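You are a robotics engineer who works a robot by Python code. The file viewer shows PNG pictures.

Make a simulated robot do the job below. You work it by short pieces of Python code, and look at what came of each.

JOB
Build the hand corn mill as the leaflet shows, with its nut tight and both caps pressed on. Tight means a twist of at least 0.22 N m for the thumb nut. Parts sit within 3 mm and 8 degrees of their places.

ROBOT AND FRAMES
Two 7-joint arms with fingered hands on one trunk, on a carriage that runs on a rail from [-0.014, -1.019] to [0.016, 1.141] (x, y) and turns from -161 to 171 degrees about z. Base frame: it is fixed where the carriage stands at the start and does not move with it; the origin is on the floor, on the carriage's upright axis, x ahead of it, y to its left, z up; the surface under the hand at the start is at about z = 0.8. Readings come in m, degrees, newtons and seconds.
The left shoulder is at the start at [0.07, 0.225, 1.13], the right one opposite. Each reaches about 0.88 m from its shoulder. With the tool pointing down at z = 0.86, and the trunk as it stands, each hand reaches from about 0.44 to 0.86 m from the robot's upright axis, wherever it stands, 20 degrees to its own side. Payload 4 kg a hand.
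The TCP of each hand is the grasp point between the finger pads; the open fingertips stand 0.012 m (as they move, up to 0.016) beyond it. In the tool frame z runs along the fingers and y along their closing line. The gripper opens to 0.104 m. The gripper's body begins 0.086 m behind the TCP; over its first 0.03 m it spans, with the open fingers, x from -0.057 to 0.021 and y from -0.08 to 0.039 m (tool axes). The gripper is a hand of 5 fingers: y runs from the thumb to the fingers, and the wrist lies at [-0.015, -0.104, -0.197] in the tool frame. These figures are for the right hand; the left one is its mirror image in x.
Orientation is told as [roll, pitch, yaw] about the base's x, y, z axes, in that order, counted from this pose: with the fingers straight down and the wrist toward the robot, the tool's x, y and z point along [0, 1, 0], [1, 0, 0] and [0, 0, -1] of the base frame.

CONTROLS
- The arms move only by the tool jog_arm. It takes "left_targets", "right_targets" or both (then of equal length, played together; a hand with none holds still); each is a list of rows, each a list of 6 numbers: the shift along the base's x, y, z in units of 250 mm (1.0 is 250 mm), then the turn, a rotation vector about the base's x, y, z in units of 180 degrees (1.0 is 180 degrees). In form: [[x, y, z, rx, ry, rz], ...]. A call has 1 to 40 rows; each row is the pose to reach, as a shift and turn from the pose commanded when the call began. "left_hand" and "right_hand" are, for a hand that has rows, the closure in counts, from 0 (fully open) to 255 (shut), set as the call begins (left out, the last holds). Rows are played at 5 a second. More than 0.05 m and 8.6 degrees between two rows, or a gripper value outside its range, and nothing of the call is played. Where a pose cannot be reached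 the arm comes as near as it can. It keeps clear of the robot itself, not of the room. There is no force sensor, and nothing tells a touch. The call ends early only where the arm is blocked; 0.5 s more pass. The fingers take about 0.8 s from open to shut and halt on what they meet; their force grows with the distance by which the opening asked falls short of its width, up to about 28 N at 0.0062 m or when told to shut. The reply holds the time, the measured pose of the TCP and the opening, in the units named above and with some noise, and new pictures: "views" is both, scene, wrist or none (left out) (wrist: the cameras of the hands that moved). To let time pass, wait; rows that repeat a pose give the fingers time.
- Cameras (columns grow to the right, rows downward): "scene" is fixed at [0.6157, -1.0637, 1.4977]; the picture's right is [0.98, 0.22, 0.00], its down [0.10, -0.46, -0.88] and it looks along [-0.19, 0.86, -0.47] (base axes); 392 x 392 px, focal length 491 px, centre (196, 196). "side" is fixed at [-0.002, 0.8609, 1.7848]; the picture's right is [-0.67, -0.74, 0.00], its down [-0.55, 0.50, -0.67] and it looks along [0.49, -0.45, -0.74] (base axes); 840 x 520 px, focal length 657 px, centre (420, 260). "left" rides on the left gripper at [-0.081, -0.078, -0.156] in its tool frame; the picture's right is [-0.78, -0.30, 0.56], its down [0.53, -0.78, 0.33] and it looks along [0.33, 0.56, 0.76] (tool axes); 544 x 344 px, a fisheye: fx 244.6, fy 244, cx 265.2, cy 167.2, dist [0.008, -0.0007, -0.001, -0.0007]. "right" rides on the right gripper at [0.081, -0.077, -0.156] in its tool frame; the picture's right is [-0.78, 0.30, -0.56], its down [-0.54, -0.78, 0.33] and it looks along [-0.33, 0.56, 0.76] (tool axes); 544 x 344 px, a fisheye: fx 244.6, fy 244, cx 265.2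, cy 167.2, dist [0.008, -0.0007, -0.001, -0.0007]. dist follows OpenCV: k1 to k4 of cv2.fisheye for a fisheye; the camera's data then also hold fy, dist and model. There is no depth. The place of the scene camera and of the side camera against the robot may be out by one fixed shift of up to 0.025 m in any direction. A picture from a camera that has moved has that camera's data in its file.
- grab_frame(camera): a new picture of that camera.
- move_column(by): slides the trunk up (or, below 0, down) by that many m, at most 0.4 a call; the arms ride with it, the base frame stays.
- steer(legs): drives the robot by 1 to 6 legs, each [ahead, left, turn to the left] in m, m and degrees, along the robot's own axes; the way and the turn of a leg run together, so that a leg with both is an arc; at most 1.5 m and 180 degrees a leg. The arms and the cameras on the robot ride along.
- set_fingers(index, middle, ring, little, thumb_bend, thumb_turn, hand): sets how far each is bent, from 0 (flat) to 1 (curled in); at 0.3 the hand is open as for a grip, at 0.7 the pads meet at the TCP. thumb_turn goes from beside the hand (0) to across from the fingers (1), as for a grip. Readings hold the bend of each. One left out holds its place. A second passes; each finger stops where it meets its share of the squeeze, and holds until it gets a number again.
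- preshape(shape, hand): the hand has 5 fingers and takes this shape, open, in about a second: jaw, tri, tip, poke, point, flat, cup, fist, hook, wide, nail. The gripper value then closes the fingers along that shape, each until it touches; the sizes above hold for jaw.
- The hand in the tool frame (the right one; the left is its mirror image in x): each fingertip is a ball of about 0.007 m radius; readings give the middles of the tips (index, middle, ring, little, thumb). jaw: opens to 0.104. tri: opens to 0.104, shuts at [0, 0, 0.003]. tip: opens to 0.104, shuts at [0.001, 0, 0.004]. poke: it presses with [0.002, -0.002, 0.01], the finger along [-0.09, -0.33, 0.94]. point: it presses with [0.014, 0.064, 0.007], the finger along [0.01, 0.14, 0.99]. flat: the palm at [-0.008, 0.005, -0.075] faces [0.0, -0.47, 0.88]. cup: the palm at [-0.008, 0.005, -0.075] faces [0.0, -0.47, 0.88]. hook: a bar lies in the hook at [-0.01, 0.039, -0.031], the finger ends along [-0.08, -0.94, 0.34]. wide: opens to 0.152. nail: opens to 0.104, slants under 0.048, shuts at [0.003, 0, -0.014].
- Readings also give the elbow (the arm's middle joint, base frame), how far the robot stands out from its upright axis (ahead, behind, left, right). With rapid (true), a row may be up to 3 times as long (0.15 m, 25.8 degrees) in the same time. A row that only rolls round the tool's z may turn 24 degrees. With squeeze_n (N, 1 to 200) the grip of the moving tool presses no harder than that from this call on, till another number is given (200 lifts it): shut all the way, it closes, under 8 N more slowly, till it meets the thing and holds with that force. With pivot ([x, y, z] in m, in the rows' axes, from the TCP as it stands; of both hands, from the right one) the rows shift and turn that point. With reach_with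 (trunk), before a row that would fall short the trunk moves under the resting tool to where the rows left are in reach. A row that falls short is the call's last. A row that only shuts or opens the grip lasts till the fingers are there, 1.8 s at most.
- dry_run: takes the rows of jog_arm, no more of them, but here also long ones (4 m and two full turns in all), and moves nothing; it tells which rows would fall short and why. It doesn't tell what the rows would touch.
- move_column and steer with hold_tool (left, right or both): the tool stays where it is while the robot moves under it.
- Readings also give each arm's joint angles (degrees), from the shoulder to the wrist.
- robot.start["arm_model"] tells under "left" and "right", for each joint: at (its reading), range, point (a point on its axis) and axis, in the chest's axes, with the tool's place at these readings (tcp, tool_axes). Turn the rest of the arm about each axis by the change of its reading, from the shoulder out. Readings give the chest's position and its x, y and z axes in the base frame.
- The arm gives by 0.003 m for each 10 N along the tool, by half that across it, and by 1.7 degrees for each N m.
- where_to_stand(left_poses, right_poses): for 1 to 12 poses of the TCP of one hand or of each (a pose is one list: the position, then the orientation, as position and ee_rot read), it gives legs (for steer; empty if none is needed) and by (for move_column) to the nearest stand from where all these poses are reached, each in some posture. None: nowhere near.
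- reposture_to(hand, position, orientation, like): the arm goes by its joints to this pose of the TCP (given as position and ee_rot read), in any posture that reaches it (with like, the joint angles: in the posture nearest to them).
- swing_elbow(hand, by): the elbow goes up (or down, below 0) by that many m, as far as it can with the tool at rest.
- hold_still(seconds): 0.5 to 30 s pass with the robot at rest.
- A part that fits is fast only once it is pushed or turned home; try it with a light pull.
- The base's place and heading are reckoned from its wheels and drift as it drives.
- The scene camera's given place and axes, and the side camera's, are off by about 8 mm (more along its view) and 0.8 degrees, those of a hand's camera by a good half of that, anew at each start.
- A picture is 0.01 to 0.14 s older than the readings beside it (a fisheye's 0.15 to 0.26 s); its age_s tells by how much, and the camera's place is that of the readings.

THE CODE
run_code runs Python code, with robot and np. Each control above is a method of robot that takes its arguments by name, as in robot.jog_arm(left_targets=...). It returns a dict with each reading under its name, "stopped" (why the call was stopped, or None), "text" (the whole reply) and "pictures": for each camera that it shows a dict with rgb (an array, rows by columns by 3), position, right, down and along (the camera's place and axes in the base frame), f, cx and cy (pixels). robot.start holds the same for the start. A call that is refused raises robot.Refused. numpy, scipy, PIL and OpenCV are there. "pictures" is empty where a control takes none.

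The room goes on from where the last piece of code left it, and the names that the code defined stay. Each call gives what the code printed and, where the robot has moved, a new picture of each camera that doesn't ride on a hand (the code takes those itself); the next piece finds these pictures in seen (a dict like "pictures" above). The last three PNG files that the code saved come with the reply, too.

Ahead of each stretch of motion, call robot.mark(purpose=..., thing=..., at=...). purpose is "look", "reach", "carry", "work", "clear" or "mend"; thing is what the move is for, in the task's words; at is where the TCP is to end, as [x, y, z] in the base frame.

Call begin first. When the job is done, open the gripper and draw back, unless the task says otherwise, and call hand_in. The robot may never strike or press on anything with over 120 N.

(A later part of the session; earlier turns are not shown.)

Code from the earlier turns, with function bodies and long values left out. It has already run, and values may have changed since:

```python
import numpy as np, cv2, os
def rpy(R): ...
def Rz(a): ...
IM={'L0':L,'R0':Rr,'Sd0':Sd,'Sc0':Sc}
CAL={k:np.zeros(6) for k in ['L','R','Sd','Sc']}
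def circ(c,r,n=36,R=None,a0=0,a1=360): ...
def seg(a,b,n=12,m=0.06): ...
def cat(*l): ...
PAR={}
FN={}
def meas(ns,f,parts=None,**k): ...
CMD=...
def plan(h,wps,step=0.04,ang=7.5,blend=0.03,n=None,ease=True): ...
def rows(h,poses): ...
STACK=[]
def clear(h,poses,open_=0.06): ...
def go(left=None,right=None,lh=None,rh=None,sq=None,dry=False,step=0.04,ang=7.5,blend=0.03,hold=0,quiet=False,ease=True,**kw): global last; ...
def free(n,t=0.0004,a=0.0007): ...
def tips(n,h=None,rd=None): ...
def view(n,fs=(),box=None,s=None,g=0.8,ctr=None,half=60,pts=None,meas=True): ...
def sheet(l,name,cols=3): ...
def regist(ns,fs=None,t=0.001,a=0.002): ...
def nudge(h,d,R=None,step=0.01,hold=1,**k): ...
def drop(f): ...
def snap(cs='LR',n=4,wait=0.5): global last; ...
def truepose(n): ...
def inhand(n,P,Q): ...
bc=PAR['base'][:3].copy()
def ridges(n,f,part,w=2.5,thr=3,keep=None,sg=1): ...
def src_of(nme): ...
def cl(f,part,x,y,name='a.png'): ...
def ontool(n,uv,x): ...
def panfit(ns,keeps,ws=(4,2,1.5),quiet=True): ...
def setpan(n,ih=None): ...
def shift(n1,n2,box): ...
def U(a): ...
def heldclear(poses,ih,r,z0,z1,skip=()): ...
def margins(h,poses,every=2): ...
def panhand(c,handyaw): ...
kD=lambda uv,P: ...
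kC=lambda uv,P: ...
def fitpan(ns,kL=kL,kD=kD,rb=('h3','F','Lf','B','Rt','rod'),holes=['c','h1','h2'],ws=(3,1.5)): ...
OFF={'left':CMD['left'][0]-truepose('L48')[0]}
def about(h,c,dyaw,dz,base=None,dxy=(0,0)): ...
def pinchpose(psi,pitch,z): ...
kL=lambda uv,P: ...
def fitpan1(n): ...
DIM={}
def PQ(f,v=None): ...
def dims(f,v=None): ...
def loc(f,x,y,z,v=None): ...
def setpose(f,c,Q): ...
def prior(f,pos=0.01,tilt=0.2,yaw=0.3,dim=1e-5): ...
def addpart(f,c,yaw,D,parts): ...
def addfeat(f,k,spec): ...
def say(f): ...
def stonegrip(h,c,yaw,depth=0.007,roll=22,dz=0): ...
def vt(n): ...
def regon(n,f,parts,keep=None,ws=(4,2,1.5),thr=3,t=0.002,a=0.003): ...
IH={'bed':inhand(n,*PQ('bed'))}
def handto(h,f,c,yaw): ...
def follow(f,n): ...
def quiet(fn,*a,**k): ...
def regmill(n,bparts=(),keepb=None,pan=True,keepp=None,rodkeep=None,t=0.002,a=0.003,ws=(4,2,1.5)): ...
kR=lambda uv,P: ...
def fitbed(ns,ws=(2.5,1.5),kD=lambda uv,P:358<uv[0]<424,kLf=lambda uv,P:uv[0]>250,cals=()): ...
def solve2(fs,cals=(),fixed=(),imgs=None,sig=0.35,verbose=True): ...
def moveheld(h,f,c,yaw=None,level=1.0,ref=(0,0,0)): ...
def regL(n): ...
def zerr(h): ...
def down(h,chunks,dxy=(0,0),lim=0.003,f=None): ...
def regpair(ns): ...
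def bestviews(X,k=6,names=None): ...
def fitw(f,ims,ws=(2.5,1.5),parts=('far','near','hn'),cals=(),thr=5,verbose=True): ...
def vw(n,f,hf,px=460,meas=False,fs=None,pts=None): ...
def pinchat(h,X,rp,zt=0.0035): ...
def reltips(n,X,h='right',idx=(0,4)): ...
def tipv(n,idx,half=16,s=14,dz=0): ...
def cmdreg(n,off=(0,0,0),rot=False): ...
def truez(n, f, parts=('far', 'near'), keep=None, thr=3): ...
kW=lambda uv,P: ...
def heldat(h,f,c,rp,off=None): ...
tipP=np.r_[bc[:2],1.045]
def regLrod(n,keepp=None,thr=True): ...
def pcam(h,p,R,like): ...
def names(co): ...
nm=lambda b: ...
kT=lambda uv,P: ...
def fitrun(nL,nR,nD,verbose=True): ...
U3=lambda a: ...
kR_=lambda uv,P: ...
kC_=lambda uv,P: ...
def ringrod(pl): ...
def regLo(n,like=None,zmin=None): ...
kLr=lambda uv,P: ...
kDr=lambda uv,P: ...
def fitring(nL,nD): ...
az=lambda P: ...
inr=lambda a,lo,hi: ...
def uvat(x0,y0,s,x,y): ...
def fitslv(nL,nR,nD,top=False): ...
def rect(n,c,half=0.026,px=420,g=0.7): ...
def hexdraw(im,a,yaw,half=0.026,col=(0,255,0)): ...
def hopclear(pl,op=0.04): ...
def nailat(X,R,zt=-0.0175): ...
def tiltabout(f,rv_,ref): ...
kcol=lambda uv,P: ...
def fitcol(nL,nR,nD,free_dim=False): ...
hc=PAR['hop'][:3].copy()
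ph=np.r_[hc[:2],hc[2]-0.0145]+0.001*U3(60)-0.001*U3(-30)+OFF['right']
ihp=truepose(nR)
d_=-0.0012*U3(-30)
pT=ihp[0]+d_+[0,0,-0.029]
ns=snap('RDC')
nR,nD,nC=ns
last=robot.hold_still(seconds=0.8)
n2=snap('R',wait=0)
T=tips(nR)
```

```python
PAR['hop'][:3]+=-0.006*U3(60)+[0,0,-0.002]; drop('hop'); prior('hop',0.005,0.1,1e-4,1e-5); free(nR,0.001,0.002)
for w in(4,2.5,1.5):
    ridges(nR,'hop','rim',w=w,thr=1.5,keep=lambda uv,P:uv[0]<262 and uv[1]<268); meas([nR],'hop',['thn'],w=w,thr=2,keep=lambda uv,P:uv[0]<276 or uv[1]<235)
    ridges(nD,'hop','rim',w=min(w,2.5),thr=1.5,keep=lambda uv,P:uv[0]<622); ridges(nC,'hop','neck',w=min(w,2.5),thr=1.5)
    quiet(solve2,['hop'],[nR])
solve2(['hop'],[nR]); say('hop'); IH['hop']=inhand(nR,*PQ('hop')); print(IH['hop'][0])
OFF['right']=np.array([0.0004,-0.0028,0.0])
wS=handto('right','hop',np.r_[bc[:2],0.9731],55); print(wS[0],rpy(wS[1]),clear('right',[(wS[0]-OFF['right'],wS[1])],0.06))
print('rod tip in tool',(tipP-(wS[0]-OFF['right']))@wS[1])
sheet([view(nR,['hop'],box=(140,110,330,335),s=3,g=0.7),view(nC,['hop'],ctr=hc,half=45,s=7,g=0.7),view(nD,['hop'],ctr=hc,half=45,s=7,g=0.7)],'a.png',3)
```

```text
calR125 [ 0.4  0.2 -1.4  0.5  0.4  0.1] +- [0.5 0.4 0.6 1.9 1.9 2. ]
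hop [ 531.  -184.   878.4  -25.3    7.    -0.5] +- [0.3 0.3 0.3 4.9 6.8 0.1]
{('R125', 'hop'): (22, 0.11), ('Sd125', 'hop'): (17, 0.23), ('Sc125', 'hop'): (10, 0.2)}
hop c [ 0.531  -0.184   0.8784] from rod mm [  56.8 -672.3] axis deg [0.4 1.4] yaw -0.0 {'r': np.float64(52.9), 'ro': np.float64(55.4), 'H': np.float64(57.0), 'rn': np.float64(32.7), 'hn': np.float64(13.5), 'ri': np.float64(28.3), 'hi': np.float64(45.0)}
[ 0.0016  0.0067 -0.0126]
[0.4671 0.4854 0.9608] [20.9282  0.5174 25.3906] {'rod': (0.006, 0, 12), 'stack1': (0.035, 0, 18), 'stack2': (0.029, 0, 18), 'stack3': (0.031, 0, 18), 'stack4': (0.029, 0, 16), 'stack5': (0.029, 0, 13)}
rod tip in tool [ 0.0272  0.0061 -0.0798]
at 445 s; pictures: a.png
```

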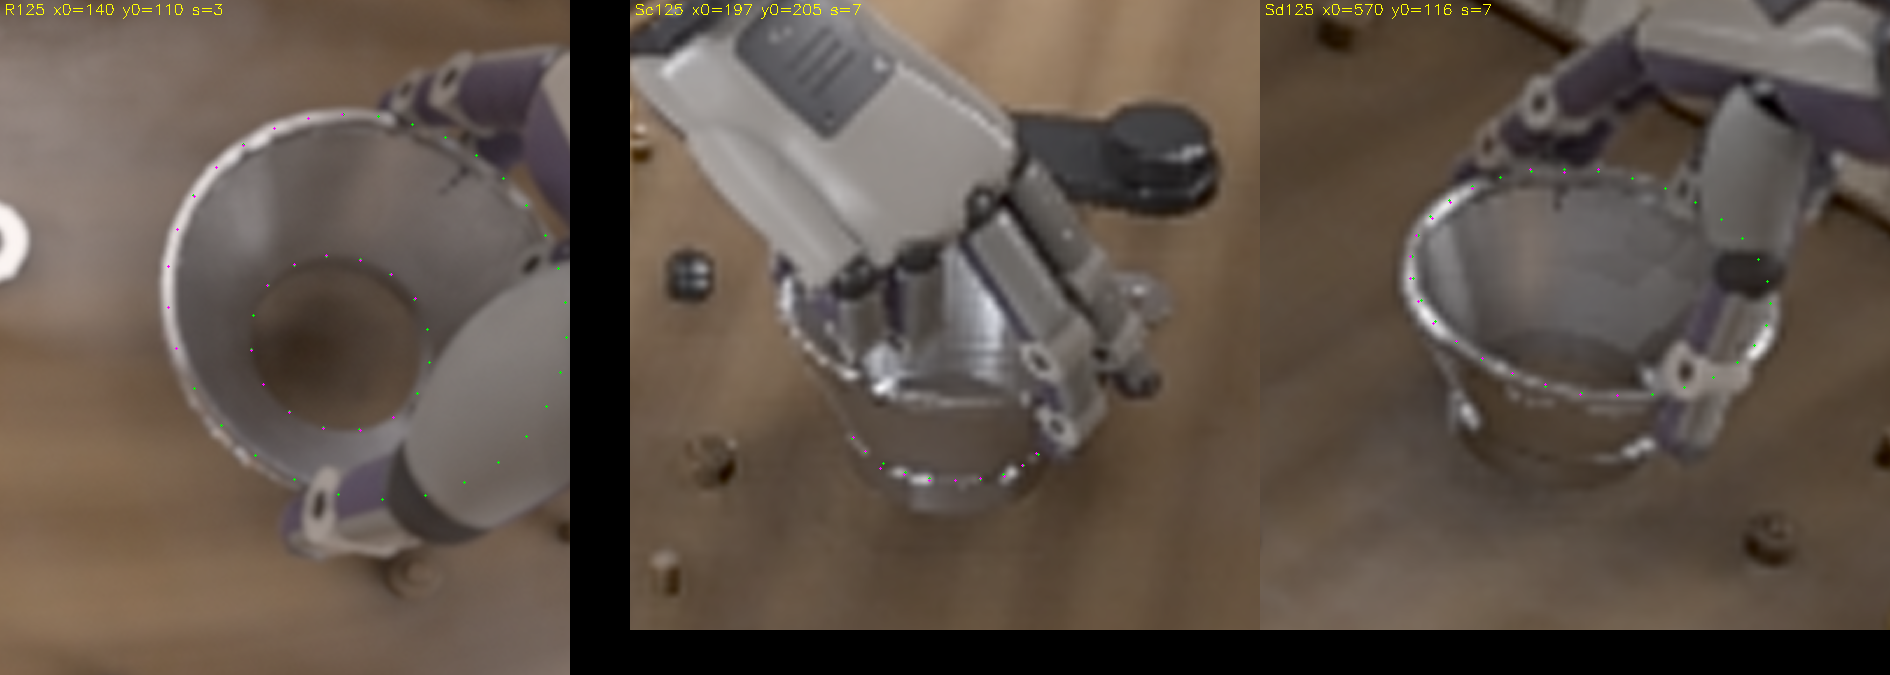

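```python
wT=handto('right','hop',np.r_[bc[:2],1.122],55)
wr=[(CMD['right'][0]+[0,0.01,0.07],None),(np.array([0.53,0.08,1.05]),Rz(-38)@wT[1]),(wT[0]+[0.02,-0.12,0.008],Rz(-8)@wT[1]),wT]
pl=plan('right',wr,0.036,7,0.04); print(margins('right',pl),heldclear(pl,IH['hop'],0.033,-0.057,-0.04))
t_=robot.dry_run(right_targets=rows('right',pl))['text']; print(t_[:60]); assert 'every row is in reach' in t_
go(right=wr,step=0.036,ang=7,blend=0.04)
n2=snap('R',n=1,wait=0); s_=shift(nR,n2[0],(192,150,250,240)); print(s_,last['right_fingertips'])
if abs(last['right_opening']-0.1047)<0.002:
    go(right=[(wT[0]+[0,0,-0.112],None)],step=0.02)
ns=snap('LRD'); nL,nR,nD=ns
cmdreg(nR,OFF['right']); follow('hop',nR); CAL[nL]=CAL['L120'].copy()+np.r_[np.array(IM['L120']['position'])-IM[nL]['position'],0,0,0]; Xm=PAR['hop'][:3]-[0,0,0.035]
sheet([view(nL,['hop','run'],ctr=Xm,half=75,s=5,meas=False),view(nR,['hop'],box=(140,110,330,335),s=3,g=0.8,meas=False),view(nD,['hop'],ctr=Xm,half=55,s=6,meas=False)],'a.png',3)
```

```text
[30, 33, 26, 22, 19, 18, 18, 20, 25, 32, 34, 28, 28] {'table': (0.037, 0), 'rod': (0.018, 20)}
every row is in reach
right fingertips at the last pose, as 
t 452.4 right pos [0.4658, 0.4859, 1.1088] err mm [-1.3  0.5 -0.9] rot [21.1, 0.4, 25.6] open 0.1046 q [88.2, 5.0, -81.0, 99.5, -119.4, 69.0, -100.6]
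R127 tcp from cam [0.4668 0.4862 1.1092] [21.14  0.48 25.53] minus cmd mm [-0.3  0.8 -0.5]
None [[0.0115, 0.0651, -0.0004], [-0.0156, 0.0555, 0.0061], [-0.025, -0.0087, -0.0625], [-0.0361, -0.0096, -0.0669], [-0.0069, -0.0526, 0.0018]]
t 454.3 right pos [0.4669, 0.4854, 0.9976] err mm [-0.2  0.  -0.1] rot [21.5, 0.3, 25.6] open 0.1044 q [78.1, 5.9, -89.8, 98.8, -132.0, 60.7, -97.5]
L128 tcp from cam [0.4772 0.656  1.0202] [-22.2   -0.47 -60.03] minus cmd mm [ 0.8 -1.5  0.2]
R128 tcp from cam [0.4672 0.4846 0.9969] [21.41  0.42 25.52] minus cmd mm [ 0.1 -0.8 -0.8]
at 456 s; pictures: scene, side, a.png
```

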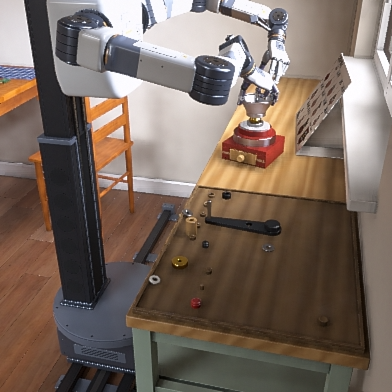

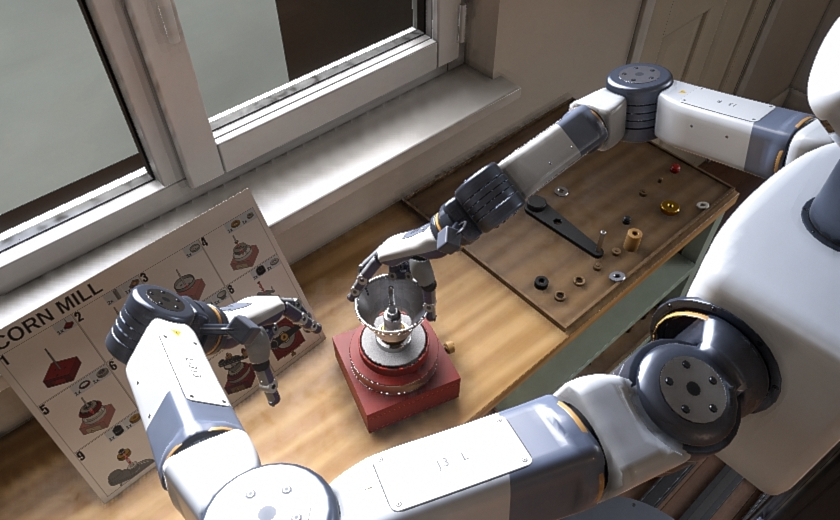

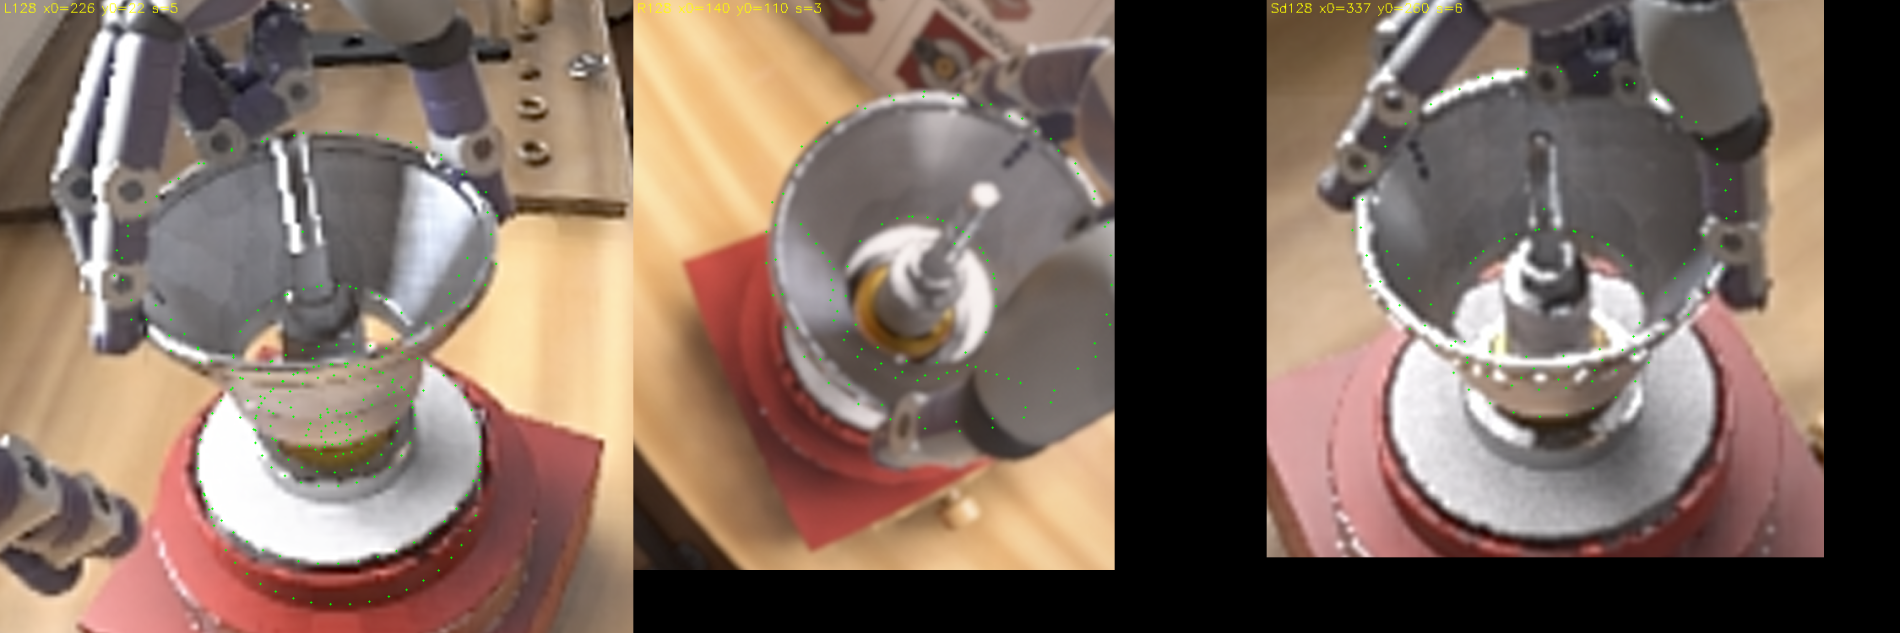

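```python
def regLo2(n,like='L120'):
    CAL[n]=CAL[like].copy()+np.r_[np.array(IM[like]['position'])-IM[n]['position'],0,0,0]; free(n,0.002,0.003)
    s_=shift(like,n,(320,150,365,222)); s2=shift(like,n,(250,150,300,200)); print('left picture moved',s_,s2)
regLo2(nL)
addfeat('hop','bot',('near','0,0,-H,rb',12,75)); DIM['hop'].append('rb'); PAR['hop']=np.r_[PAR['hop'],0.0315]; addfeat('hop','ns',('sil','0,0,-H+0.002,-H+hn-0.003,rb',3))
def fithop(nL,nR,nD,fd=False):
    drop('hop'); prior('hop',0.003,0.06,1e-4,[1e-5,1e-5,0.001,1e-5,1e-5,1e-5,1e-5,0.001] if fd else 1e-5)
    c_=PAR['hop'][:3].copy(); a_=lambda P:np.degrees(np.arctan2(P[1]-c_[1],P[0]-c_[0]))%360
    if nR: free(nR,0.002,0.003)
    for w in(2.5,2,1.5):
        ridges(nL,'hop','rim',w=w,thr=2,keep=lambda uv,P:inr(a_(P),45,200) or inr(a_(P),235,275)); ridges(nD,'hop','rim',w=w,thr=2,keep=lambda uv,P:inr(a_(P),50,185) or inr(a_(P),330,5))
        meas([nL,nD],'hop',['bot'],w=w,thr=4); meas([nL],'hop',['ns'],w=w,thr=4)
        if nR:
            ridges(nR,'hop','rim',w=w,thr=1.5,keep=lambda uv,P:uv[0]<262 and uv[1]<268); meas([nR],'base',['F','Rt','B','Lf'],w=w,thr=4,keep=lambda uv,P:uv[0]<192 or uv[1]>295); meas([nR],'ring',['ofar','fl'],w=w,thr=3,keep=lambda uv,P:uv[0]<190) if False else None
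        quiet(solve2,['hop'],[nR] if nR else [],['base'])
    solve2(['hop'],[nR] if nR else [],['base']); say('hop'); print('bottom',np.round((loc('hop',0,0,-dims('hop')['H'])-PAR['run'][:3])*1000,1))
fithop(nL,nR,nD,True); print('cmd-true',(CMD['right'][0]-truepose(nR)[0])*1000)
sheet([view(nL,['hop'],ctr=Xm,half=60,s=7),view(nD,['hop'],ctr=Xm,half=50,s=8),view(nR,['hop','base'],box=(140,110,330,335),s=3,g=0.8)],'a.png',2)
```

```text
left picture moved (array([ 0.02, -0.15]), 0.985) (array([ 0.  , -0.07]), 0.994)
calR128 [-2.   4.3  0.7 -3.4 -4.7  0.5] +- [0.5 0.7 0.5 2.  1.7 2. ]
hop [ 474.1  487.7 1008.9  -21.5  -11.3  962.1] +- [0.2 0.2 0.3 4.2 3.9 0.1]
{('L128', 'hop'): (27, 0.22), ('Sd128', 'hop'): (26, 0.13), ('R128', 'hop'): (10, 0.21), ('R128', 'base'): (21, 0.13)}
hop c [0.4741 0.4877 1.0089] from rod mm [-0.1 -0.6] axis deg [-0.6  1.2] yaw 55.1 {'r': np.float64(52.9), 'ro': np.float64(55.4), 'H': np.float64(58.8), 'rn': np.float64(32.7), 'hn': np.float64(13.5), 'ri': np.float64(28.3), 'hi': np.float64(45.0), 'rb': np.float64(31.6)}
bottom [ 0.6 -2.4 34. ]
cmd-true [ 1.1727 -3.0071 -0.2722]
at 456 s; pictures: a.png
```

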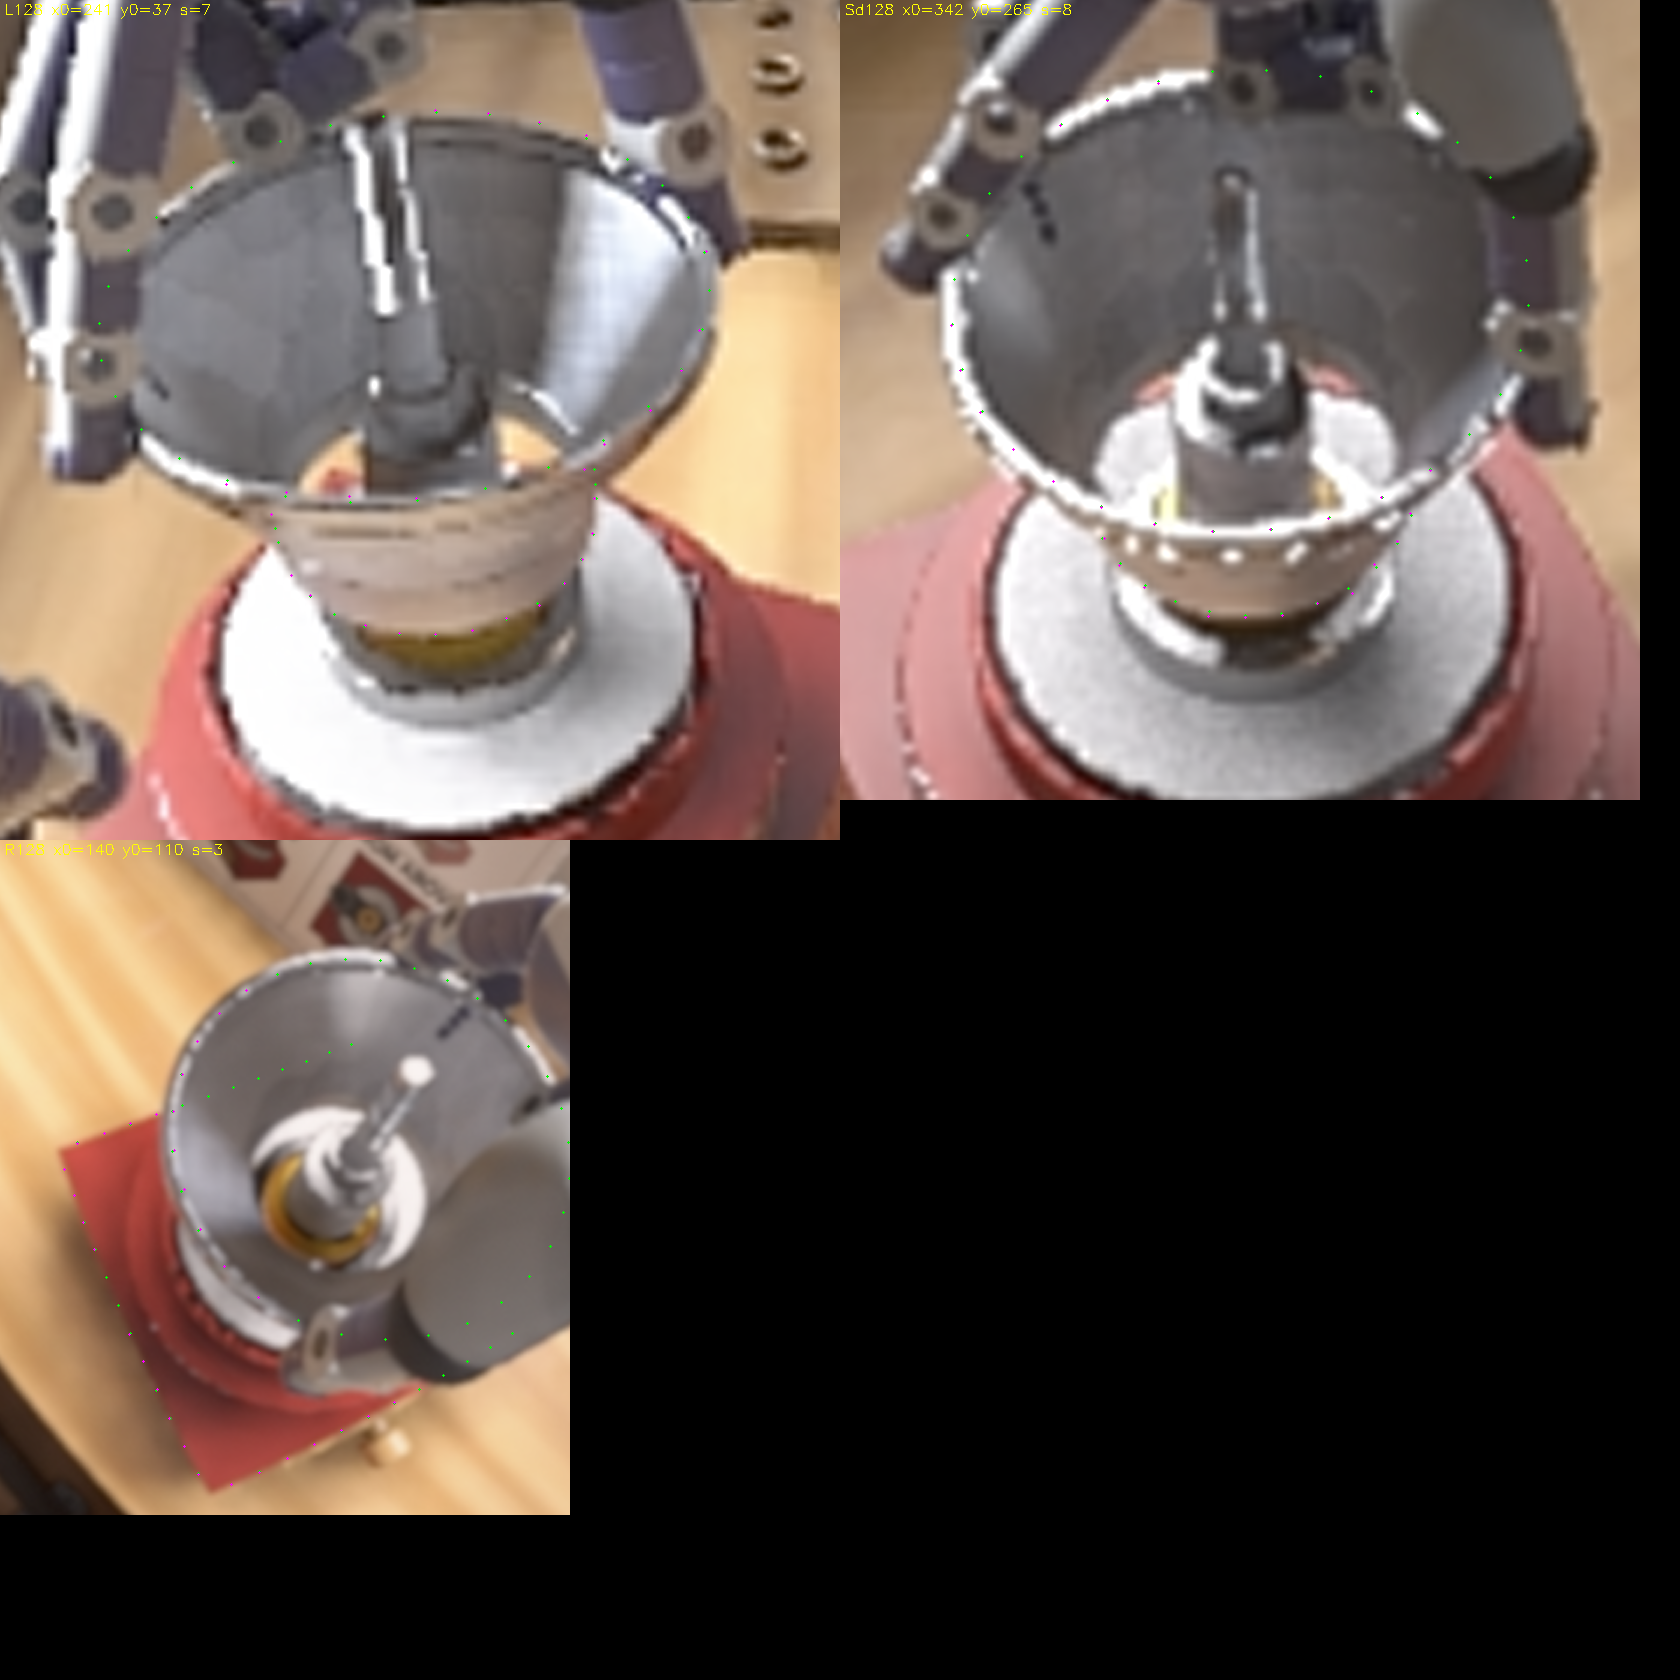

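```python
def fithop(nL,nR,nD,fd=False):
    drop('hop'); prior('hop',0.003,0.06,1e-4,[1e-5,1e-5,0.001,1e-5,1e-5,1e-5,1e-5,0.001] if fd else 1e-5)
    c_=PAR['hop'][:3].copy(); a_=lambda P:np.degrees(np.arctan2(P[1]-c_[1],P[0]-c_[0]))%360
    free(nR,0.002,0.003)
    for w in(2.5,2,1.5):
        ridges(nL,'hop','rim',w=w,thr=2,keep=lambda uv,P:inr(a_(P),45,200)); meas([nL],'hop',['ofar'],w=w,thr=3,keep=lambda uv,P:inr(a_(P),235,275)); ridges(nD,'hop','rim',w=w,thr=2,keep=lambda uv,P:inr(a_(P),50,185) or inr(a_(P),330,5))
        meas([nL,nD],'hop',['bot'],w=w,thr=4); meas([nL],'hop',['ns'],w=w,thr=4)
        ridges(nR,'hop','rim',w=w,thr=1.5,keep=lambda uv,P:uv[0]<262 and uv[1]<268); meas([nR],'base',['F','Rt','B','Lf'],w=w,thr=4,keep=lambda uv,P:uv[0]<190 or uv[1]>295)
        meas([nR],'thr',['sil'],w=min(w,2),thr=3)
        quiet(solve2,['hop'],[nR],['base','thr'])
    solve2(['hop'],[nR],['base','thr']); say('hop'); print('bottom',np.round((loc('hop',0,0,-dims('hop')['H'])-PAR['run'][:3])*1000,1),'cmd-true',np.round((CMD['right'][0]-truepose(nR)[0])*1000,1))
PAR['hop'][8]=0.057; fithop(nL,nR,nD)
OFF['right']=CMD['right'][0]-truepose(nR)[0]; hubc=(PAR['run'][:2]+bc[:2])/2
w_,(cT,QT)=moveheld('right','hop',np.r_[hubc,0.9282+0.003],level=0.8,ref=(0,0,-0.057))
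go(right=[w_],step=0.006,ang=1.5); setpose('hop',cT,QT)
ns=snap('LRD'); nL,nR,nD=ns; cmdreg(nR,OFF['right']); regLo2(nL); fithop(nL,nR,nD); Xm=PAR['hop'][:3]-[0,0,0.035]
sheet([view(nL,['hop'],ctr=Xm,half=60,s=7),view(nD,['hop'],ctr=Xm,half=50,s=8),view(nR,['hop','base','thr'],box=(140,110,330,335),s=3,g=0.8)],'a.png',2)
```

```text
calR128 [-2.   1.9  0.5  3.9 -4.5 -0.3] +- [0.5 0.3 0.5 1.1 1.8 2. ]
hop [ 474.8  487.1 1006.8   -9.9   -2.5  962.1] +- [0.2 0.2 0.2 3.4 3.5 0.1]
{('R128', 'base'): (19, 0.1), ('L128', 'hop'): (27, 0.21), ('Sd128', 'hop'): (26, 0.25), ('R128', 'hop'): (10, 0.24), ('R128', 'thr'): (10, 0.39)}
hop c [0.4748 0.4871 1.0068] from rod mm [ 0.6 -1.2] axis deg [-0.1  0.6] yaw 55.1 {'r': np.float64(52.9), 'ro': np.float64(55.4), 'H': np.float64(57.0), 'rn': np.float64(32.7), 'hn': np.float64(13.5), 'ri': np.float64(28.3), 'hi': np.float64(45.0), 'rb': np.float64(31.6)}
bottom [ 0.8 -2.4 33.7] cmd-true [ 1.1 -1.8 -0.1]
t 458.9 right pos [0.4669, 0.4878, 0.9783] err mm [ 0.5  0.7 -0.8] rot [21.5, 0.3, 25.6] open 0.1044 q [76.4, 5.6, -91.1, 97.8, -134.1, 59.4, -97.0]
L129 tcp from cam [0.4772 0.656  1.0202] [-22.2   -0.47 -60.03] minus cmd mm [ 0.8 -1.5  0.2]
R129 tcp from cam [0.4666 0.4876 0.9796] [21.49  0.36 25.49] minus cmd mm [0.2 0.5 0.5]
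left picture moved (array([-0.05, -0.19]), 0.98) (array([-0.03, -0.15]), 0.983)
calR129 [-1.5  0.9 -1.3  4.2 -2.7  0.3] +- [0.5 0.3 0.5 1.1 1.9 2. ]
hop [474.8 489.4 987.2   7.9 -18.5 962.1] +- [0.2 0.2 0.3 3.9 4.1 0.1]
{('L129', 'hop'): (28, 0.64), ('Sd129', 'hop'): (27, 0.18), ('R129', 'hop'): (13, 0.24), ('R129', 'base'): (20, 0.13), ('R129', 'thr'): (6, 0.49)}
hop c [0.4748 0.4894 0.9872] from rod mm [0.6 1. ] axis deg [-1.1 -0.5] yaw 55.1 {'r': np.float64(52.9), 'ro': np.float64(55.4), 'H': np.float64(57.0), 'rn': np.float64(32.7), 'hn': np.float64(13.5), 'ri': np.float64(28.3), 'hi': np.float64(45.0), 'rb': np.float64(31.6)}
bottom [ 1.7  0.9 14.1] cmd-true [ 0.8 -2.1  0.6]
at 460 s; pictures: scene, side, a.png
```

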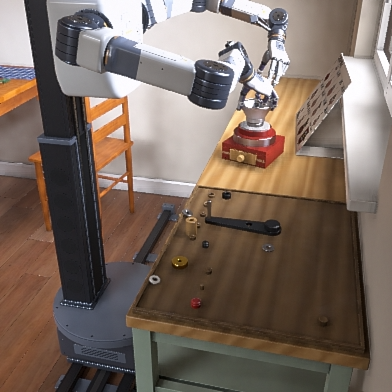

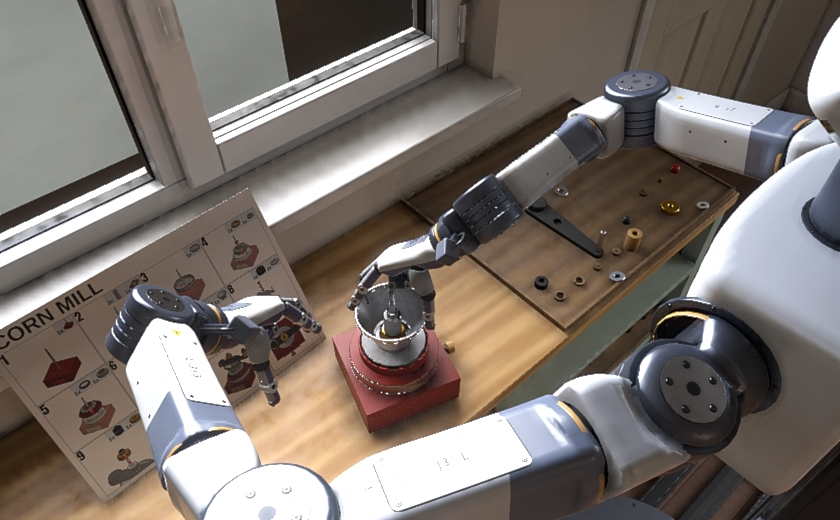

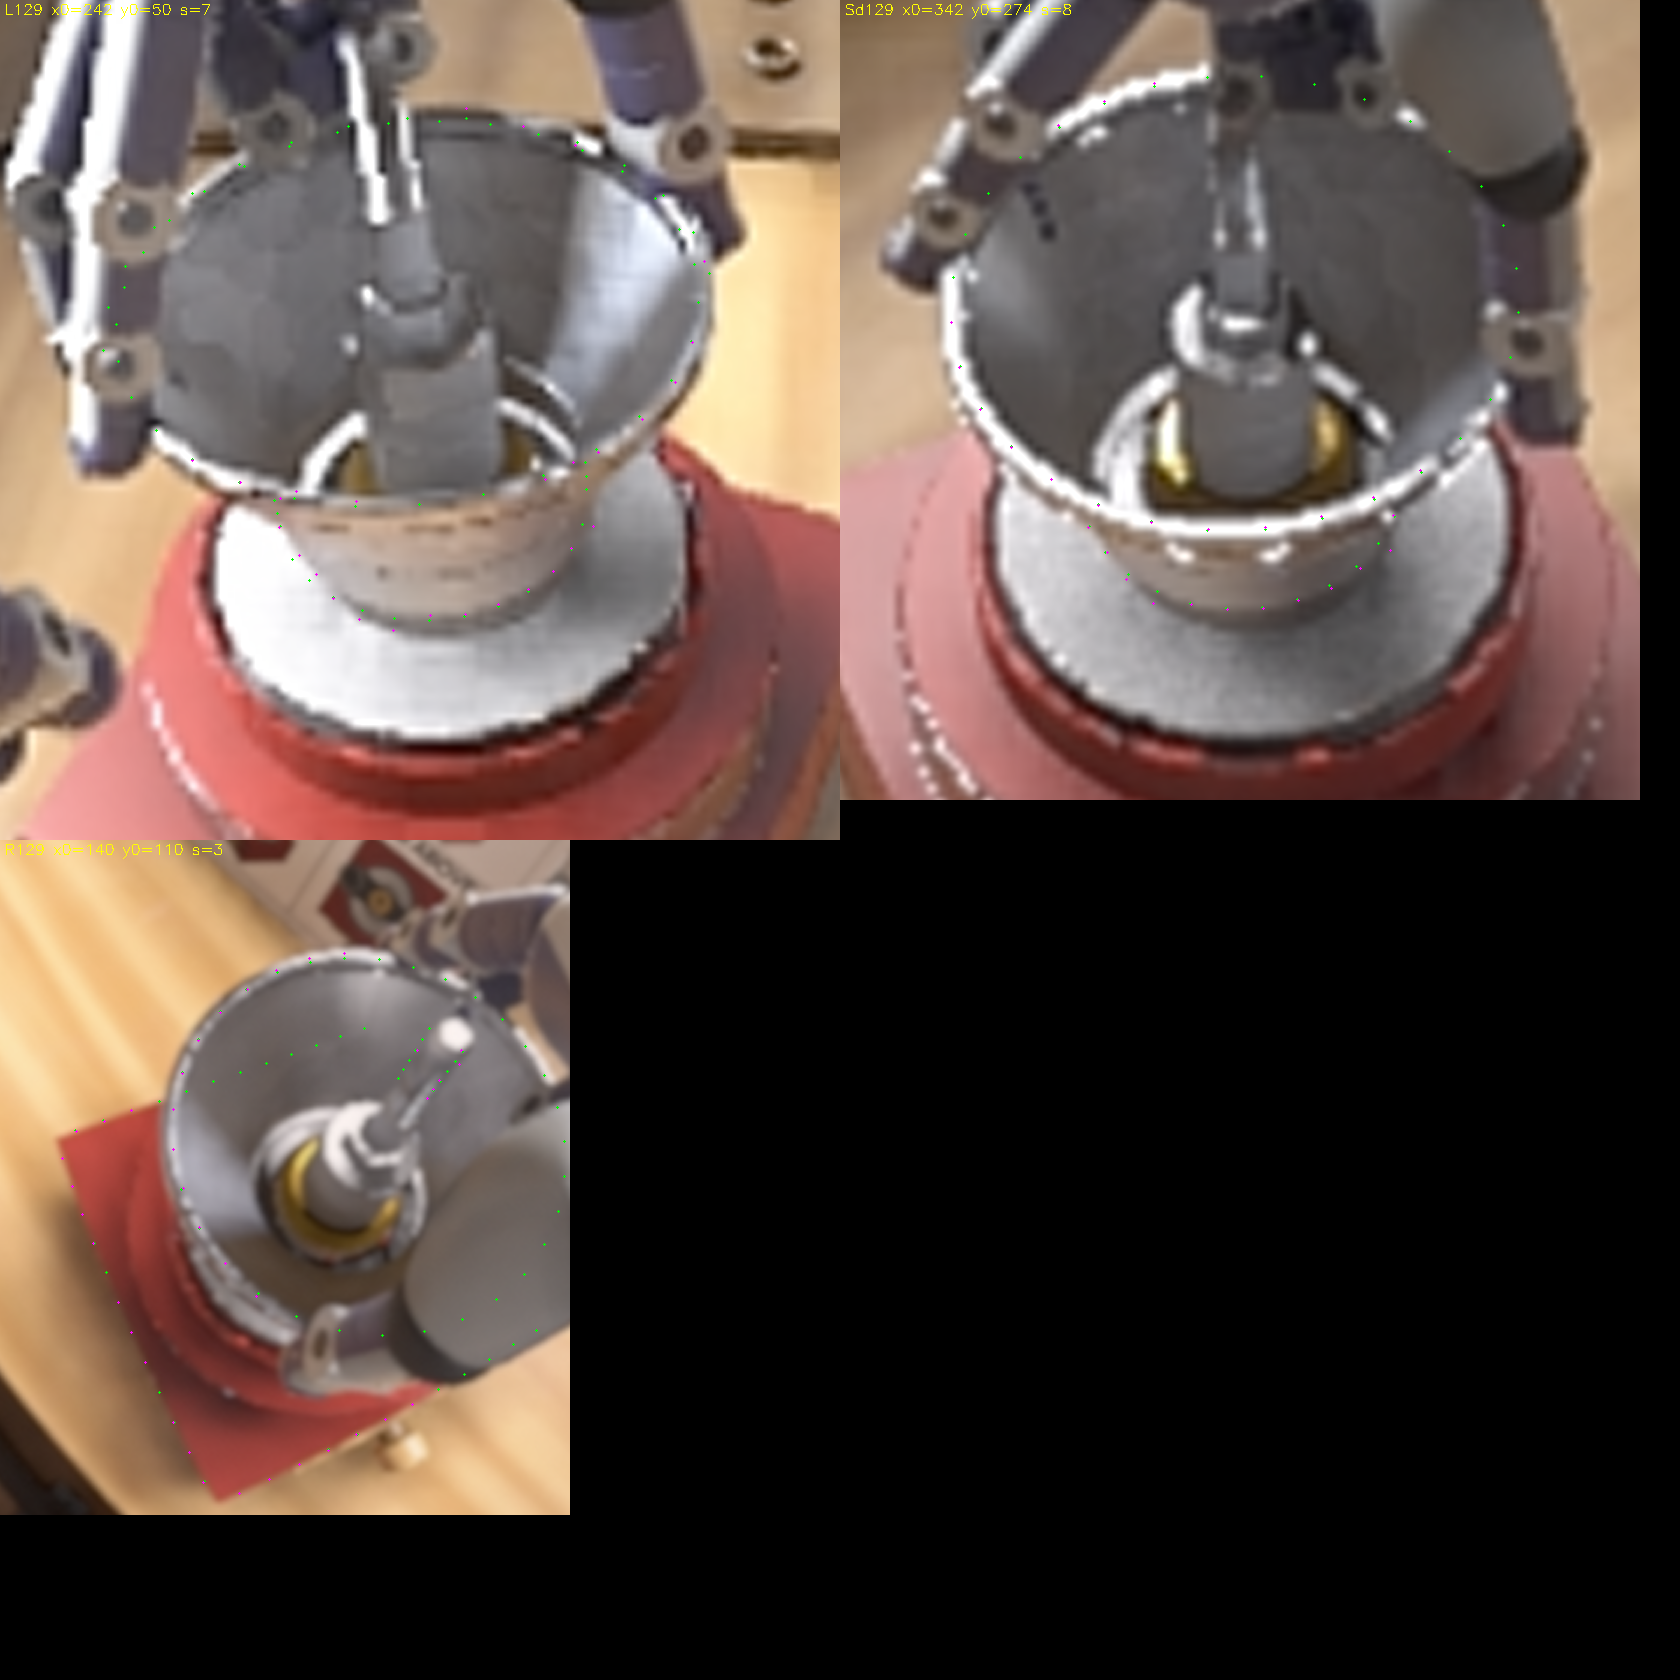

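```python
z0=zerr('right')
ok=down('right',[(0.0075,0.0025)],dxy=(-0.0009,-0.0005),f='hop')
ns=snap('LRD'); nL,nR,nD=ns; cmdreg(nR,(0.0008,-0.0021,0.0003)); regLo2(nL); print(shift('R129',nR,(192,160,215,240)),last['right_fingertips']); fithop(nL,nR,nD); Xm=PAR['hop'][:3]-[0,0,0.035]
sheet([view(nL,[],ctr=Xm,half=60,s=5),view(nD,[],ctr=Xm,half=50,s=6),view(nR,[],box=(170,130,330,290),s=4,g=0.8)],'a.png',3)
```

```text
t 463.4 right pos [0.465, 0.4884, 0.9721] err mm [-0.5  1.8  0.5] rot [21.5, 0.3, 25.6] open 0.1044 q [75.7, 5.6, -91.6, 97.8, -135.1, 59.0, -96.7]
L130 tcp from cam [0.4772 0.656  1.0202] [-22.2   -0.47 -60.03] minus cmd mm [ 0.8 -1.5  0.2]
R130 tcp from cam [0.4653 0.4873 0.9726] [21.42  0.41 25.49] minus cmd mm [-0.2  0.7  1. ]
left picture moved (array([-0.06, -0.19]), 0.98) (array([-0.01, -0.18]), 0.98)
(array([-0.11, -0.02]), 0.98) [[0.0115, 0.0651, -0.0004], [-0.0156, 0.0555, 0.0061], [-0.025, -0.0087, -0.0625], [-0.0361, -0.0096, -0.0669], [-0.0072, -0.0529, 0.0017]]
calR130 [-1.6  1.3 -1.6  1.7 -3.4  0. ] +- [0.5 0.3 0.5 1.  1.9 2. ]
hop [473.3 488.8 981.1   0.9 -16.3 962.1] +- [0.2 0.2 0.2 3.9 3.8 0.1]
{('L130', 'hop'): (29, 0.47), ('Sd130', 'hop'): (26, 0.11), ('R130', 'hop'): (12, 0.26), ('R130', 'base'): (19, 0.08), ('R130', 'thr'): (6, 0.21)}
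hop c [0.4733 0.4888 0.9811] from rod mm [-0.9  0.5] axis deg [-0.9 -0. ] yaw 55.1 {'r': np.float64(52.9), 'ro': np.float64(55.4), 'H': np.float64(57.0), 'rn': np.float64(32.7), 'hn': np.float64(13.5), 'ri': np.float64(28.3), 'hi': np.float64(45.0), 'rb': np.float64(31.6)}
bottom [ 0.  -0.   8.1] cmd-true [ 1.2 -2.4  0.3]
at 465 s; pictures: scene, side, a.png
```

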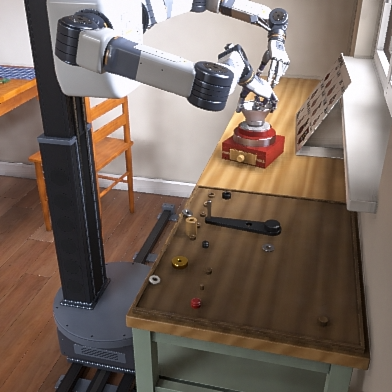

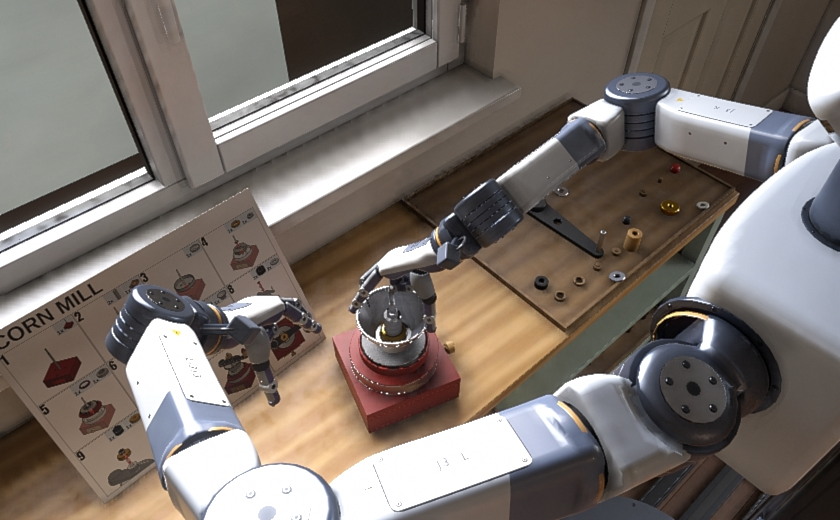

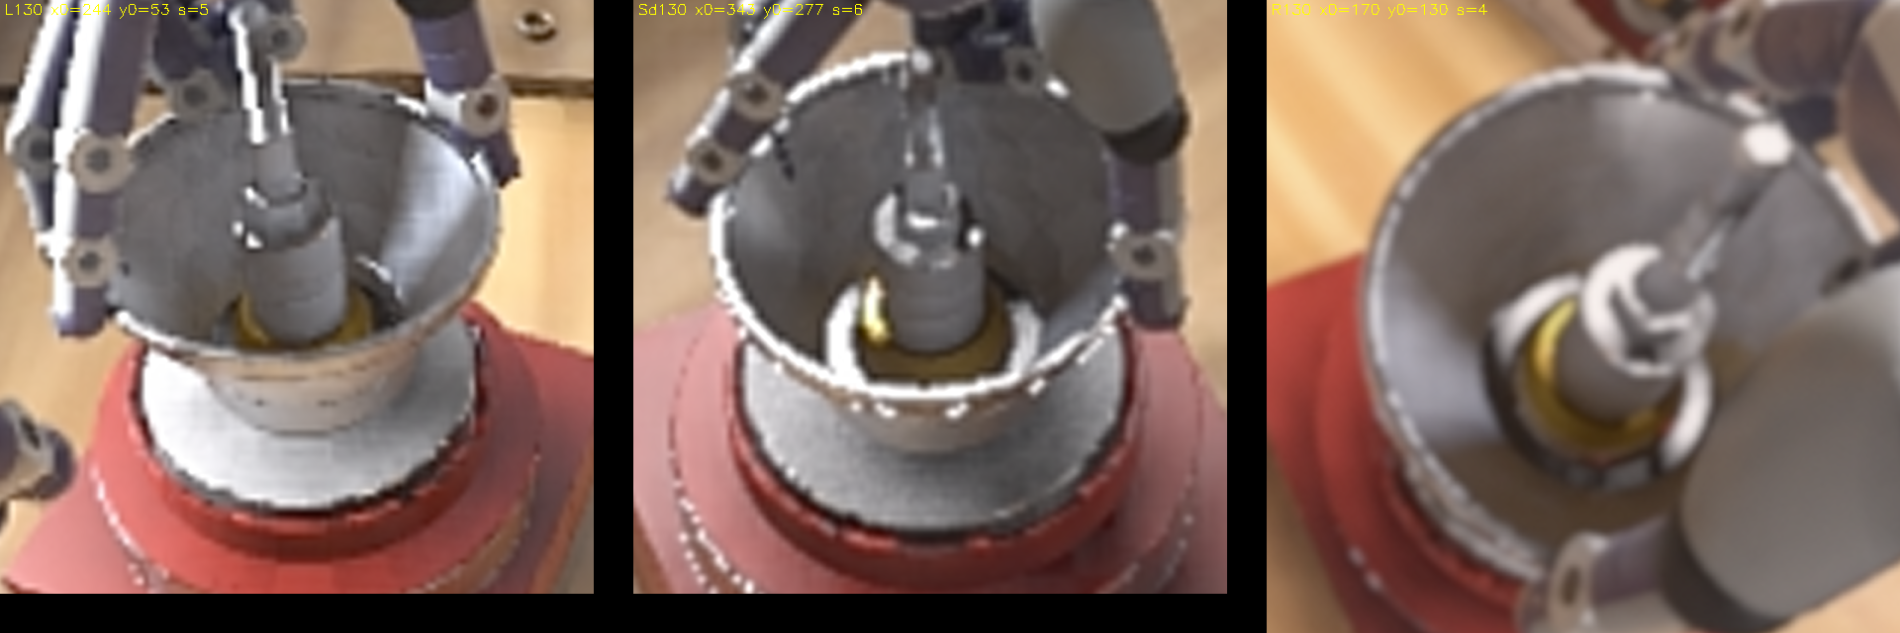

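```python
ok=down('right',[(0.0088,0.003)],f='hop')
ns=snap('LRD'); nL,nR,nD=ns; cmdreg(nR,(0.0008,-0.0021,0.0003)); regLo2(nL); print(shift('R130',nR,(192,160,215,240)),last['right_fingertips']); fithop(nL,nR,nD)
Xk=np.array([0.505,0.012,0.825])
print(bestviews(Xk,10), bestviews(np.array([0.41,0.02,0.85]),8))
sheet([view('L22',[],ctr=Xk,half=120,s=4,g=0.6),view('R123',[],box=(20,160,140,344),s=5,g=0.6),view(nD,[],ctr=Xk,half=60,s=8,g=0.6),view('Sc97',[],ctr=Xk,half=50,s=9,g=0.6)],'a.png',2)
```

```text
t 467.5 right pos [0.4651, 0.4882, 0.9637] err mm [-0.4  1.6  0.9] rot [21.5, 0.3, 25.6] open 0.1044 q [75.0, 5.6, -92.2, 97.1, -135.8, 58.2, -96.7]
L131 tcp from cam [0.4771 0.656  1.0202] [-22.2   -0.47 -60.04] minus cmd mm [ 0.7 -1.5  0.2]
R131 tcp from cam [0.4649 0.4875 0.9633] [21.44  0.44 25.58] minus cmd mm [-0.7  0.9  0.5]
left picture moved (array([-0.1 , -0.12]), 0.976) (array([-0.01, -0.13]), 0.965)
(array([ 0.15, -0.59]), 0.981) [[0.0115, 0.0651, -0.0004], [-0.0156, 0.0555, 0.0061], [-0.025, -0.0087, -0.0625], [-0.0361, -0.0096, -0.0669], [-0.0072, -0.0529, 0.0017]]
calR131 [-0.7  1.3 -0.4  2.2 -5.3 -0.5] +- [0.5 0.3 0.5 1.  2.  1.9]
hop [474.  488.9 972.9   2.5   0.9 962.1] +- [0.2 0.1 0.2 3.7 4.8 0.1]
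{('L131', 'hop'): (25, 0.3), ('Sd131', 'hop'): (24, 0.21), ('R131', 'hop'): (10, 0.14), ('R131', 'base'): (20, 0.1), ('R131', 'thr'): (8, 0.11)}
hop c [0.474  0.4889 0.9729] from rod mm [-0.2  0.5] axis deg [ 0.1 -0.1] yaw 55.1 {'r': np.float64(52.9), 'ro': np.float64(55.4), 'H': np.float64(57.0), 'rn': np.float64(32.7), 'hn': np.float64(13.5), 'ri': np.float64(28.3), 'hi': np.float64(45.0), 'rb': np.float64(31.6)}
bottom [-0.2  0.1 -0.2] cmd-true [ 0.4 -2.5 -0.6]
[(np.float64(0.88), 'L22'), (np.float64(0.88), 'L23'), (np.float64(1.0), 'R79'), (np.float64(1.01), 'R77'), (np.float64(1.01), 'R78'), (np.float64(1.01), 'R80'), (np.float64(1.02), 'R124'), (np.float64(1.06), 'R125'), (np.float64(1.07), 'L21'), (np.float64(1.07), 'R126')] [(np.float64(0.66), 'L22'), (np.float64(0.66), 'L23'), (np.float64(0.87), 'L21'), (np.float64(0.89), 'R79'), (np.float64(0.9), 'R77'), (np.float64(0.9), 'R78'), (np.float64(0.9), 'R80'), (np.float64(0.94), 'L24')]
at 469 s; pictures: scene, side, a.png
```

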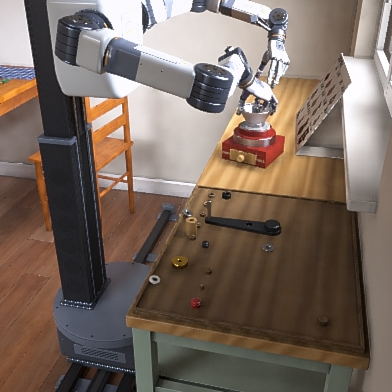

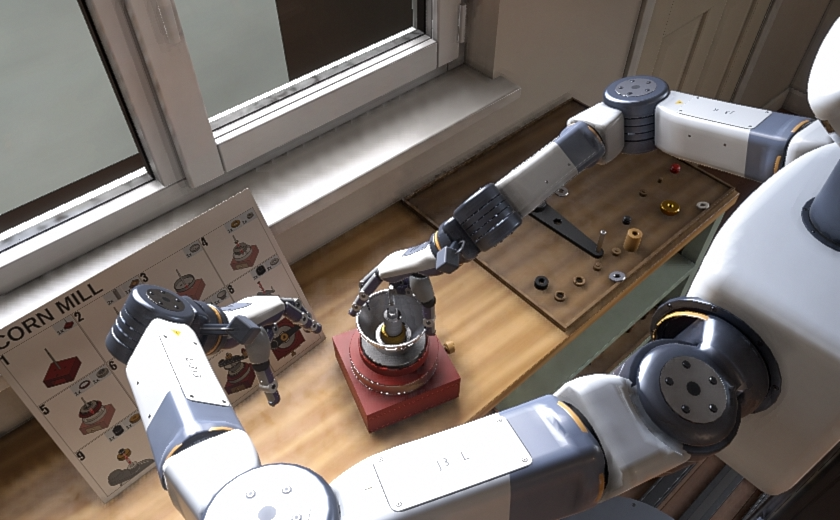

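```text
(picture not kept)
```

```python
STACK[:]=[(0.071,0.892),(0.0565,0.9731),(0.0128,0.9875)]
D=dict(Lp=0.11,Lc=0.062,w0=0.0235,w1=0.0115,t=0.009,rc=0.0195,hc=0.011,rp=0.0042,hp=0.05,a=0.0087)
addpart('crk',[0.520,0.010,0.821],175,D,{
 'e1':('seg','-Lc+0.022,w0+(w1-w0)*0.022/(Lc+Lp),0,Lp-0.012,w1+(w0-w1)*0.012/(Lc+Lp),0',14),'e2':('seg','-Lc+0.022,-w0-(w1-w0)*0.022/(Lc+Lp),0,Lp-0.012,-w1-(w0-w1)*0.012/(Lc+Lp),0',14),
 'b1':('seg','-Lc+0.01,w0+(w1-w0)*0.01/(Lc+Lp),-t,Lp-0.012,w1+(w0-w1)*0.012/(Lc+Lp),-t',14),'b2':('seg','-Lc+0.01,-w0-(w1-w0)*0.01/(Lc+Lp),-t,Lp-0.012,-w1-(w0-w1)*0.012/(Lc+Lp),-t',14),
 'cw':('circ','-Lc,0,hc,rc',16),'cwf':('far','-Lc,0,hc,rc',10,80),'cwb':('near','-Lc,0,0,rc',8,60),'pin':('sil','Lp,0,0.008,hp-0.004,rp',6),'pt':('circ','Lp,0,hp,rp',8),'cc':('pt','0,0,0'),'pc':('pt','Lp,0,hp')})
def mk_end():
    def F(v,o):
        d=dims('crk',v); c,Q=PQ('crk',v); return circ(c+Q@[d['Lp'],0,0],d['w1'],8,Q,-70,85)
    return F
def mk_hex(zs=0):
    def F(v,o):
        d=dims('crk',v); c,Q=PQ('crk',v); P_=[c+Q@[d['a']/np.cos(np.pi/6)*np.cos(t),d['a']/np.cos(np.pi/6)*np.sin(t),-zs*d['t']] for t in np.radians(np.arange(7)*60+30)]
        return cat(*[seg(P_[i],P_[i+1],3,0.25) for i in range(6)])
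    return F
FN['crk']['end']=mk_end(); FN['crk']['hex']=mk_hex(); FN['crk']['hexb']=mk_hex(1)
print(CAL.get('L22'),CAL.get('R123'))
sheet([view('L22',['crk'],ctr=Xk,half=120,s=4,g=0.6,meas=False),view('R123',['crk'],box=(20,160,140,344),s=5,g=0.6,meas=False),view('Sd130',['crk'],ctr=Xk,half=60,s=8,g=0.6,meas=False),view('Sc97',['crk'],ctr=Xk,half=50,s=9,g=0.6,meas=False)],'a.png',2)
```

```text
None [ 0.0022  0.0009 -0.0001  0.0006 -0.0005  0.0002]
at 469 s; pictures: a.png
```

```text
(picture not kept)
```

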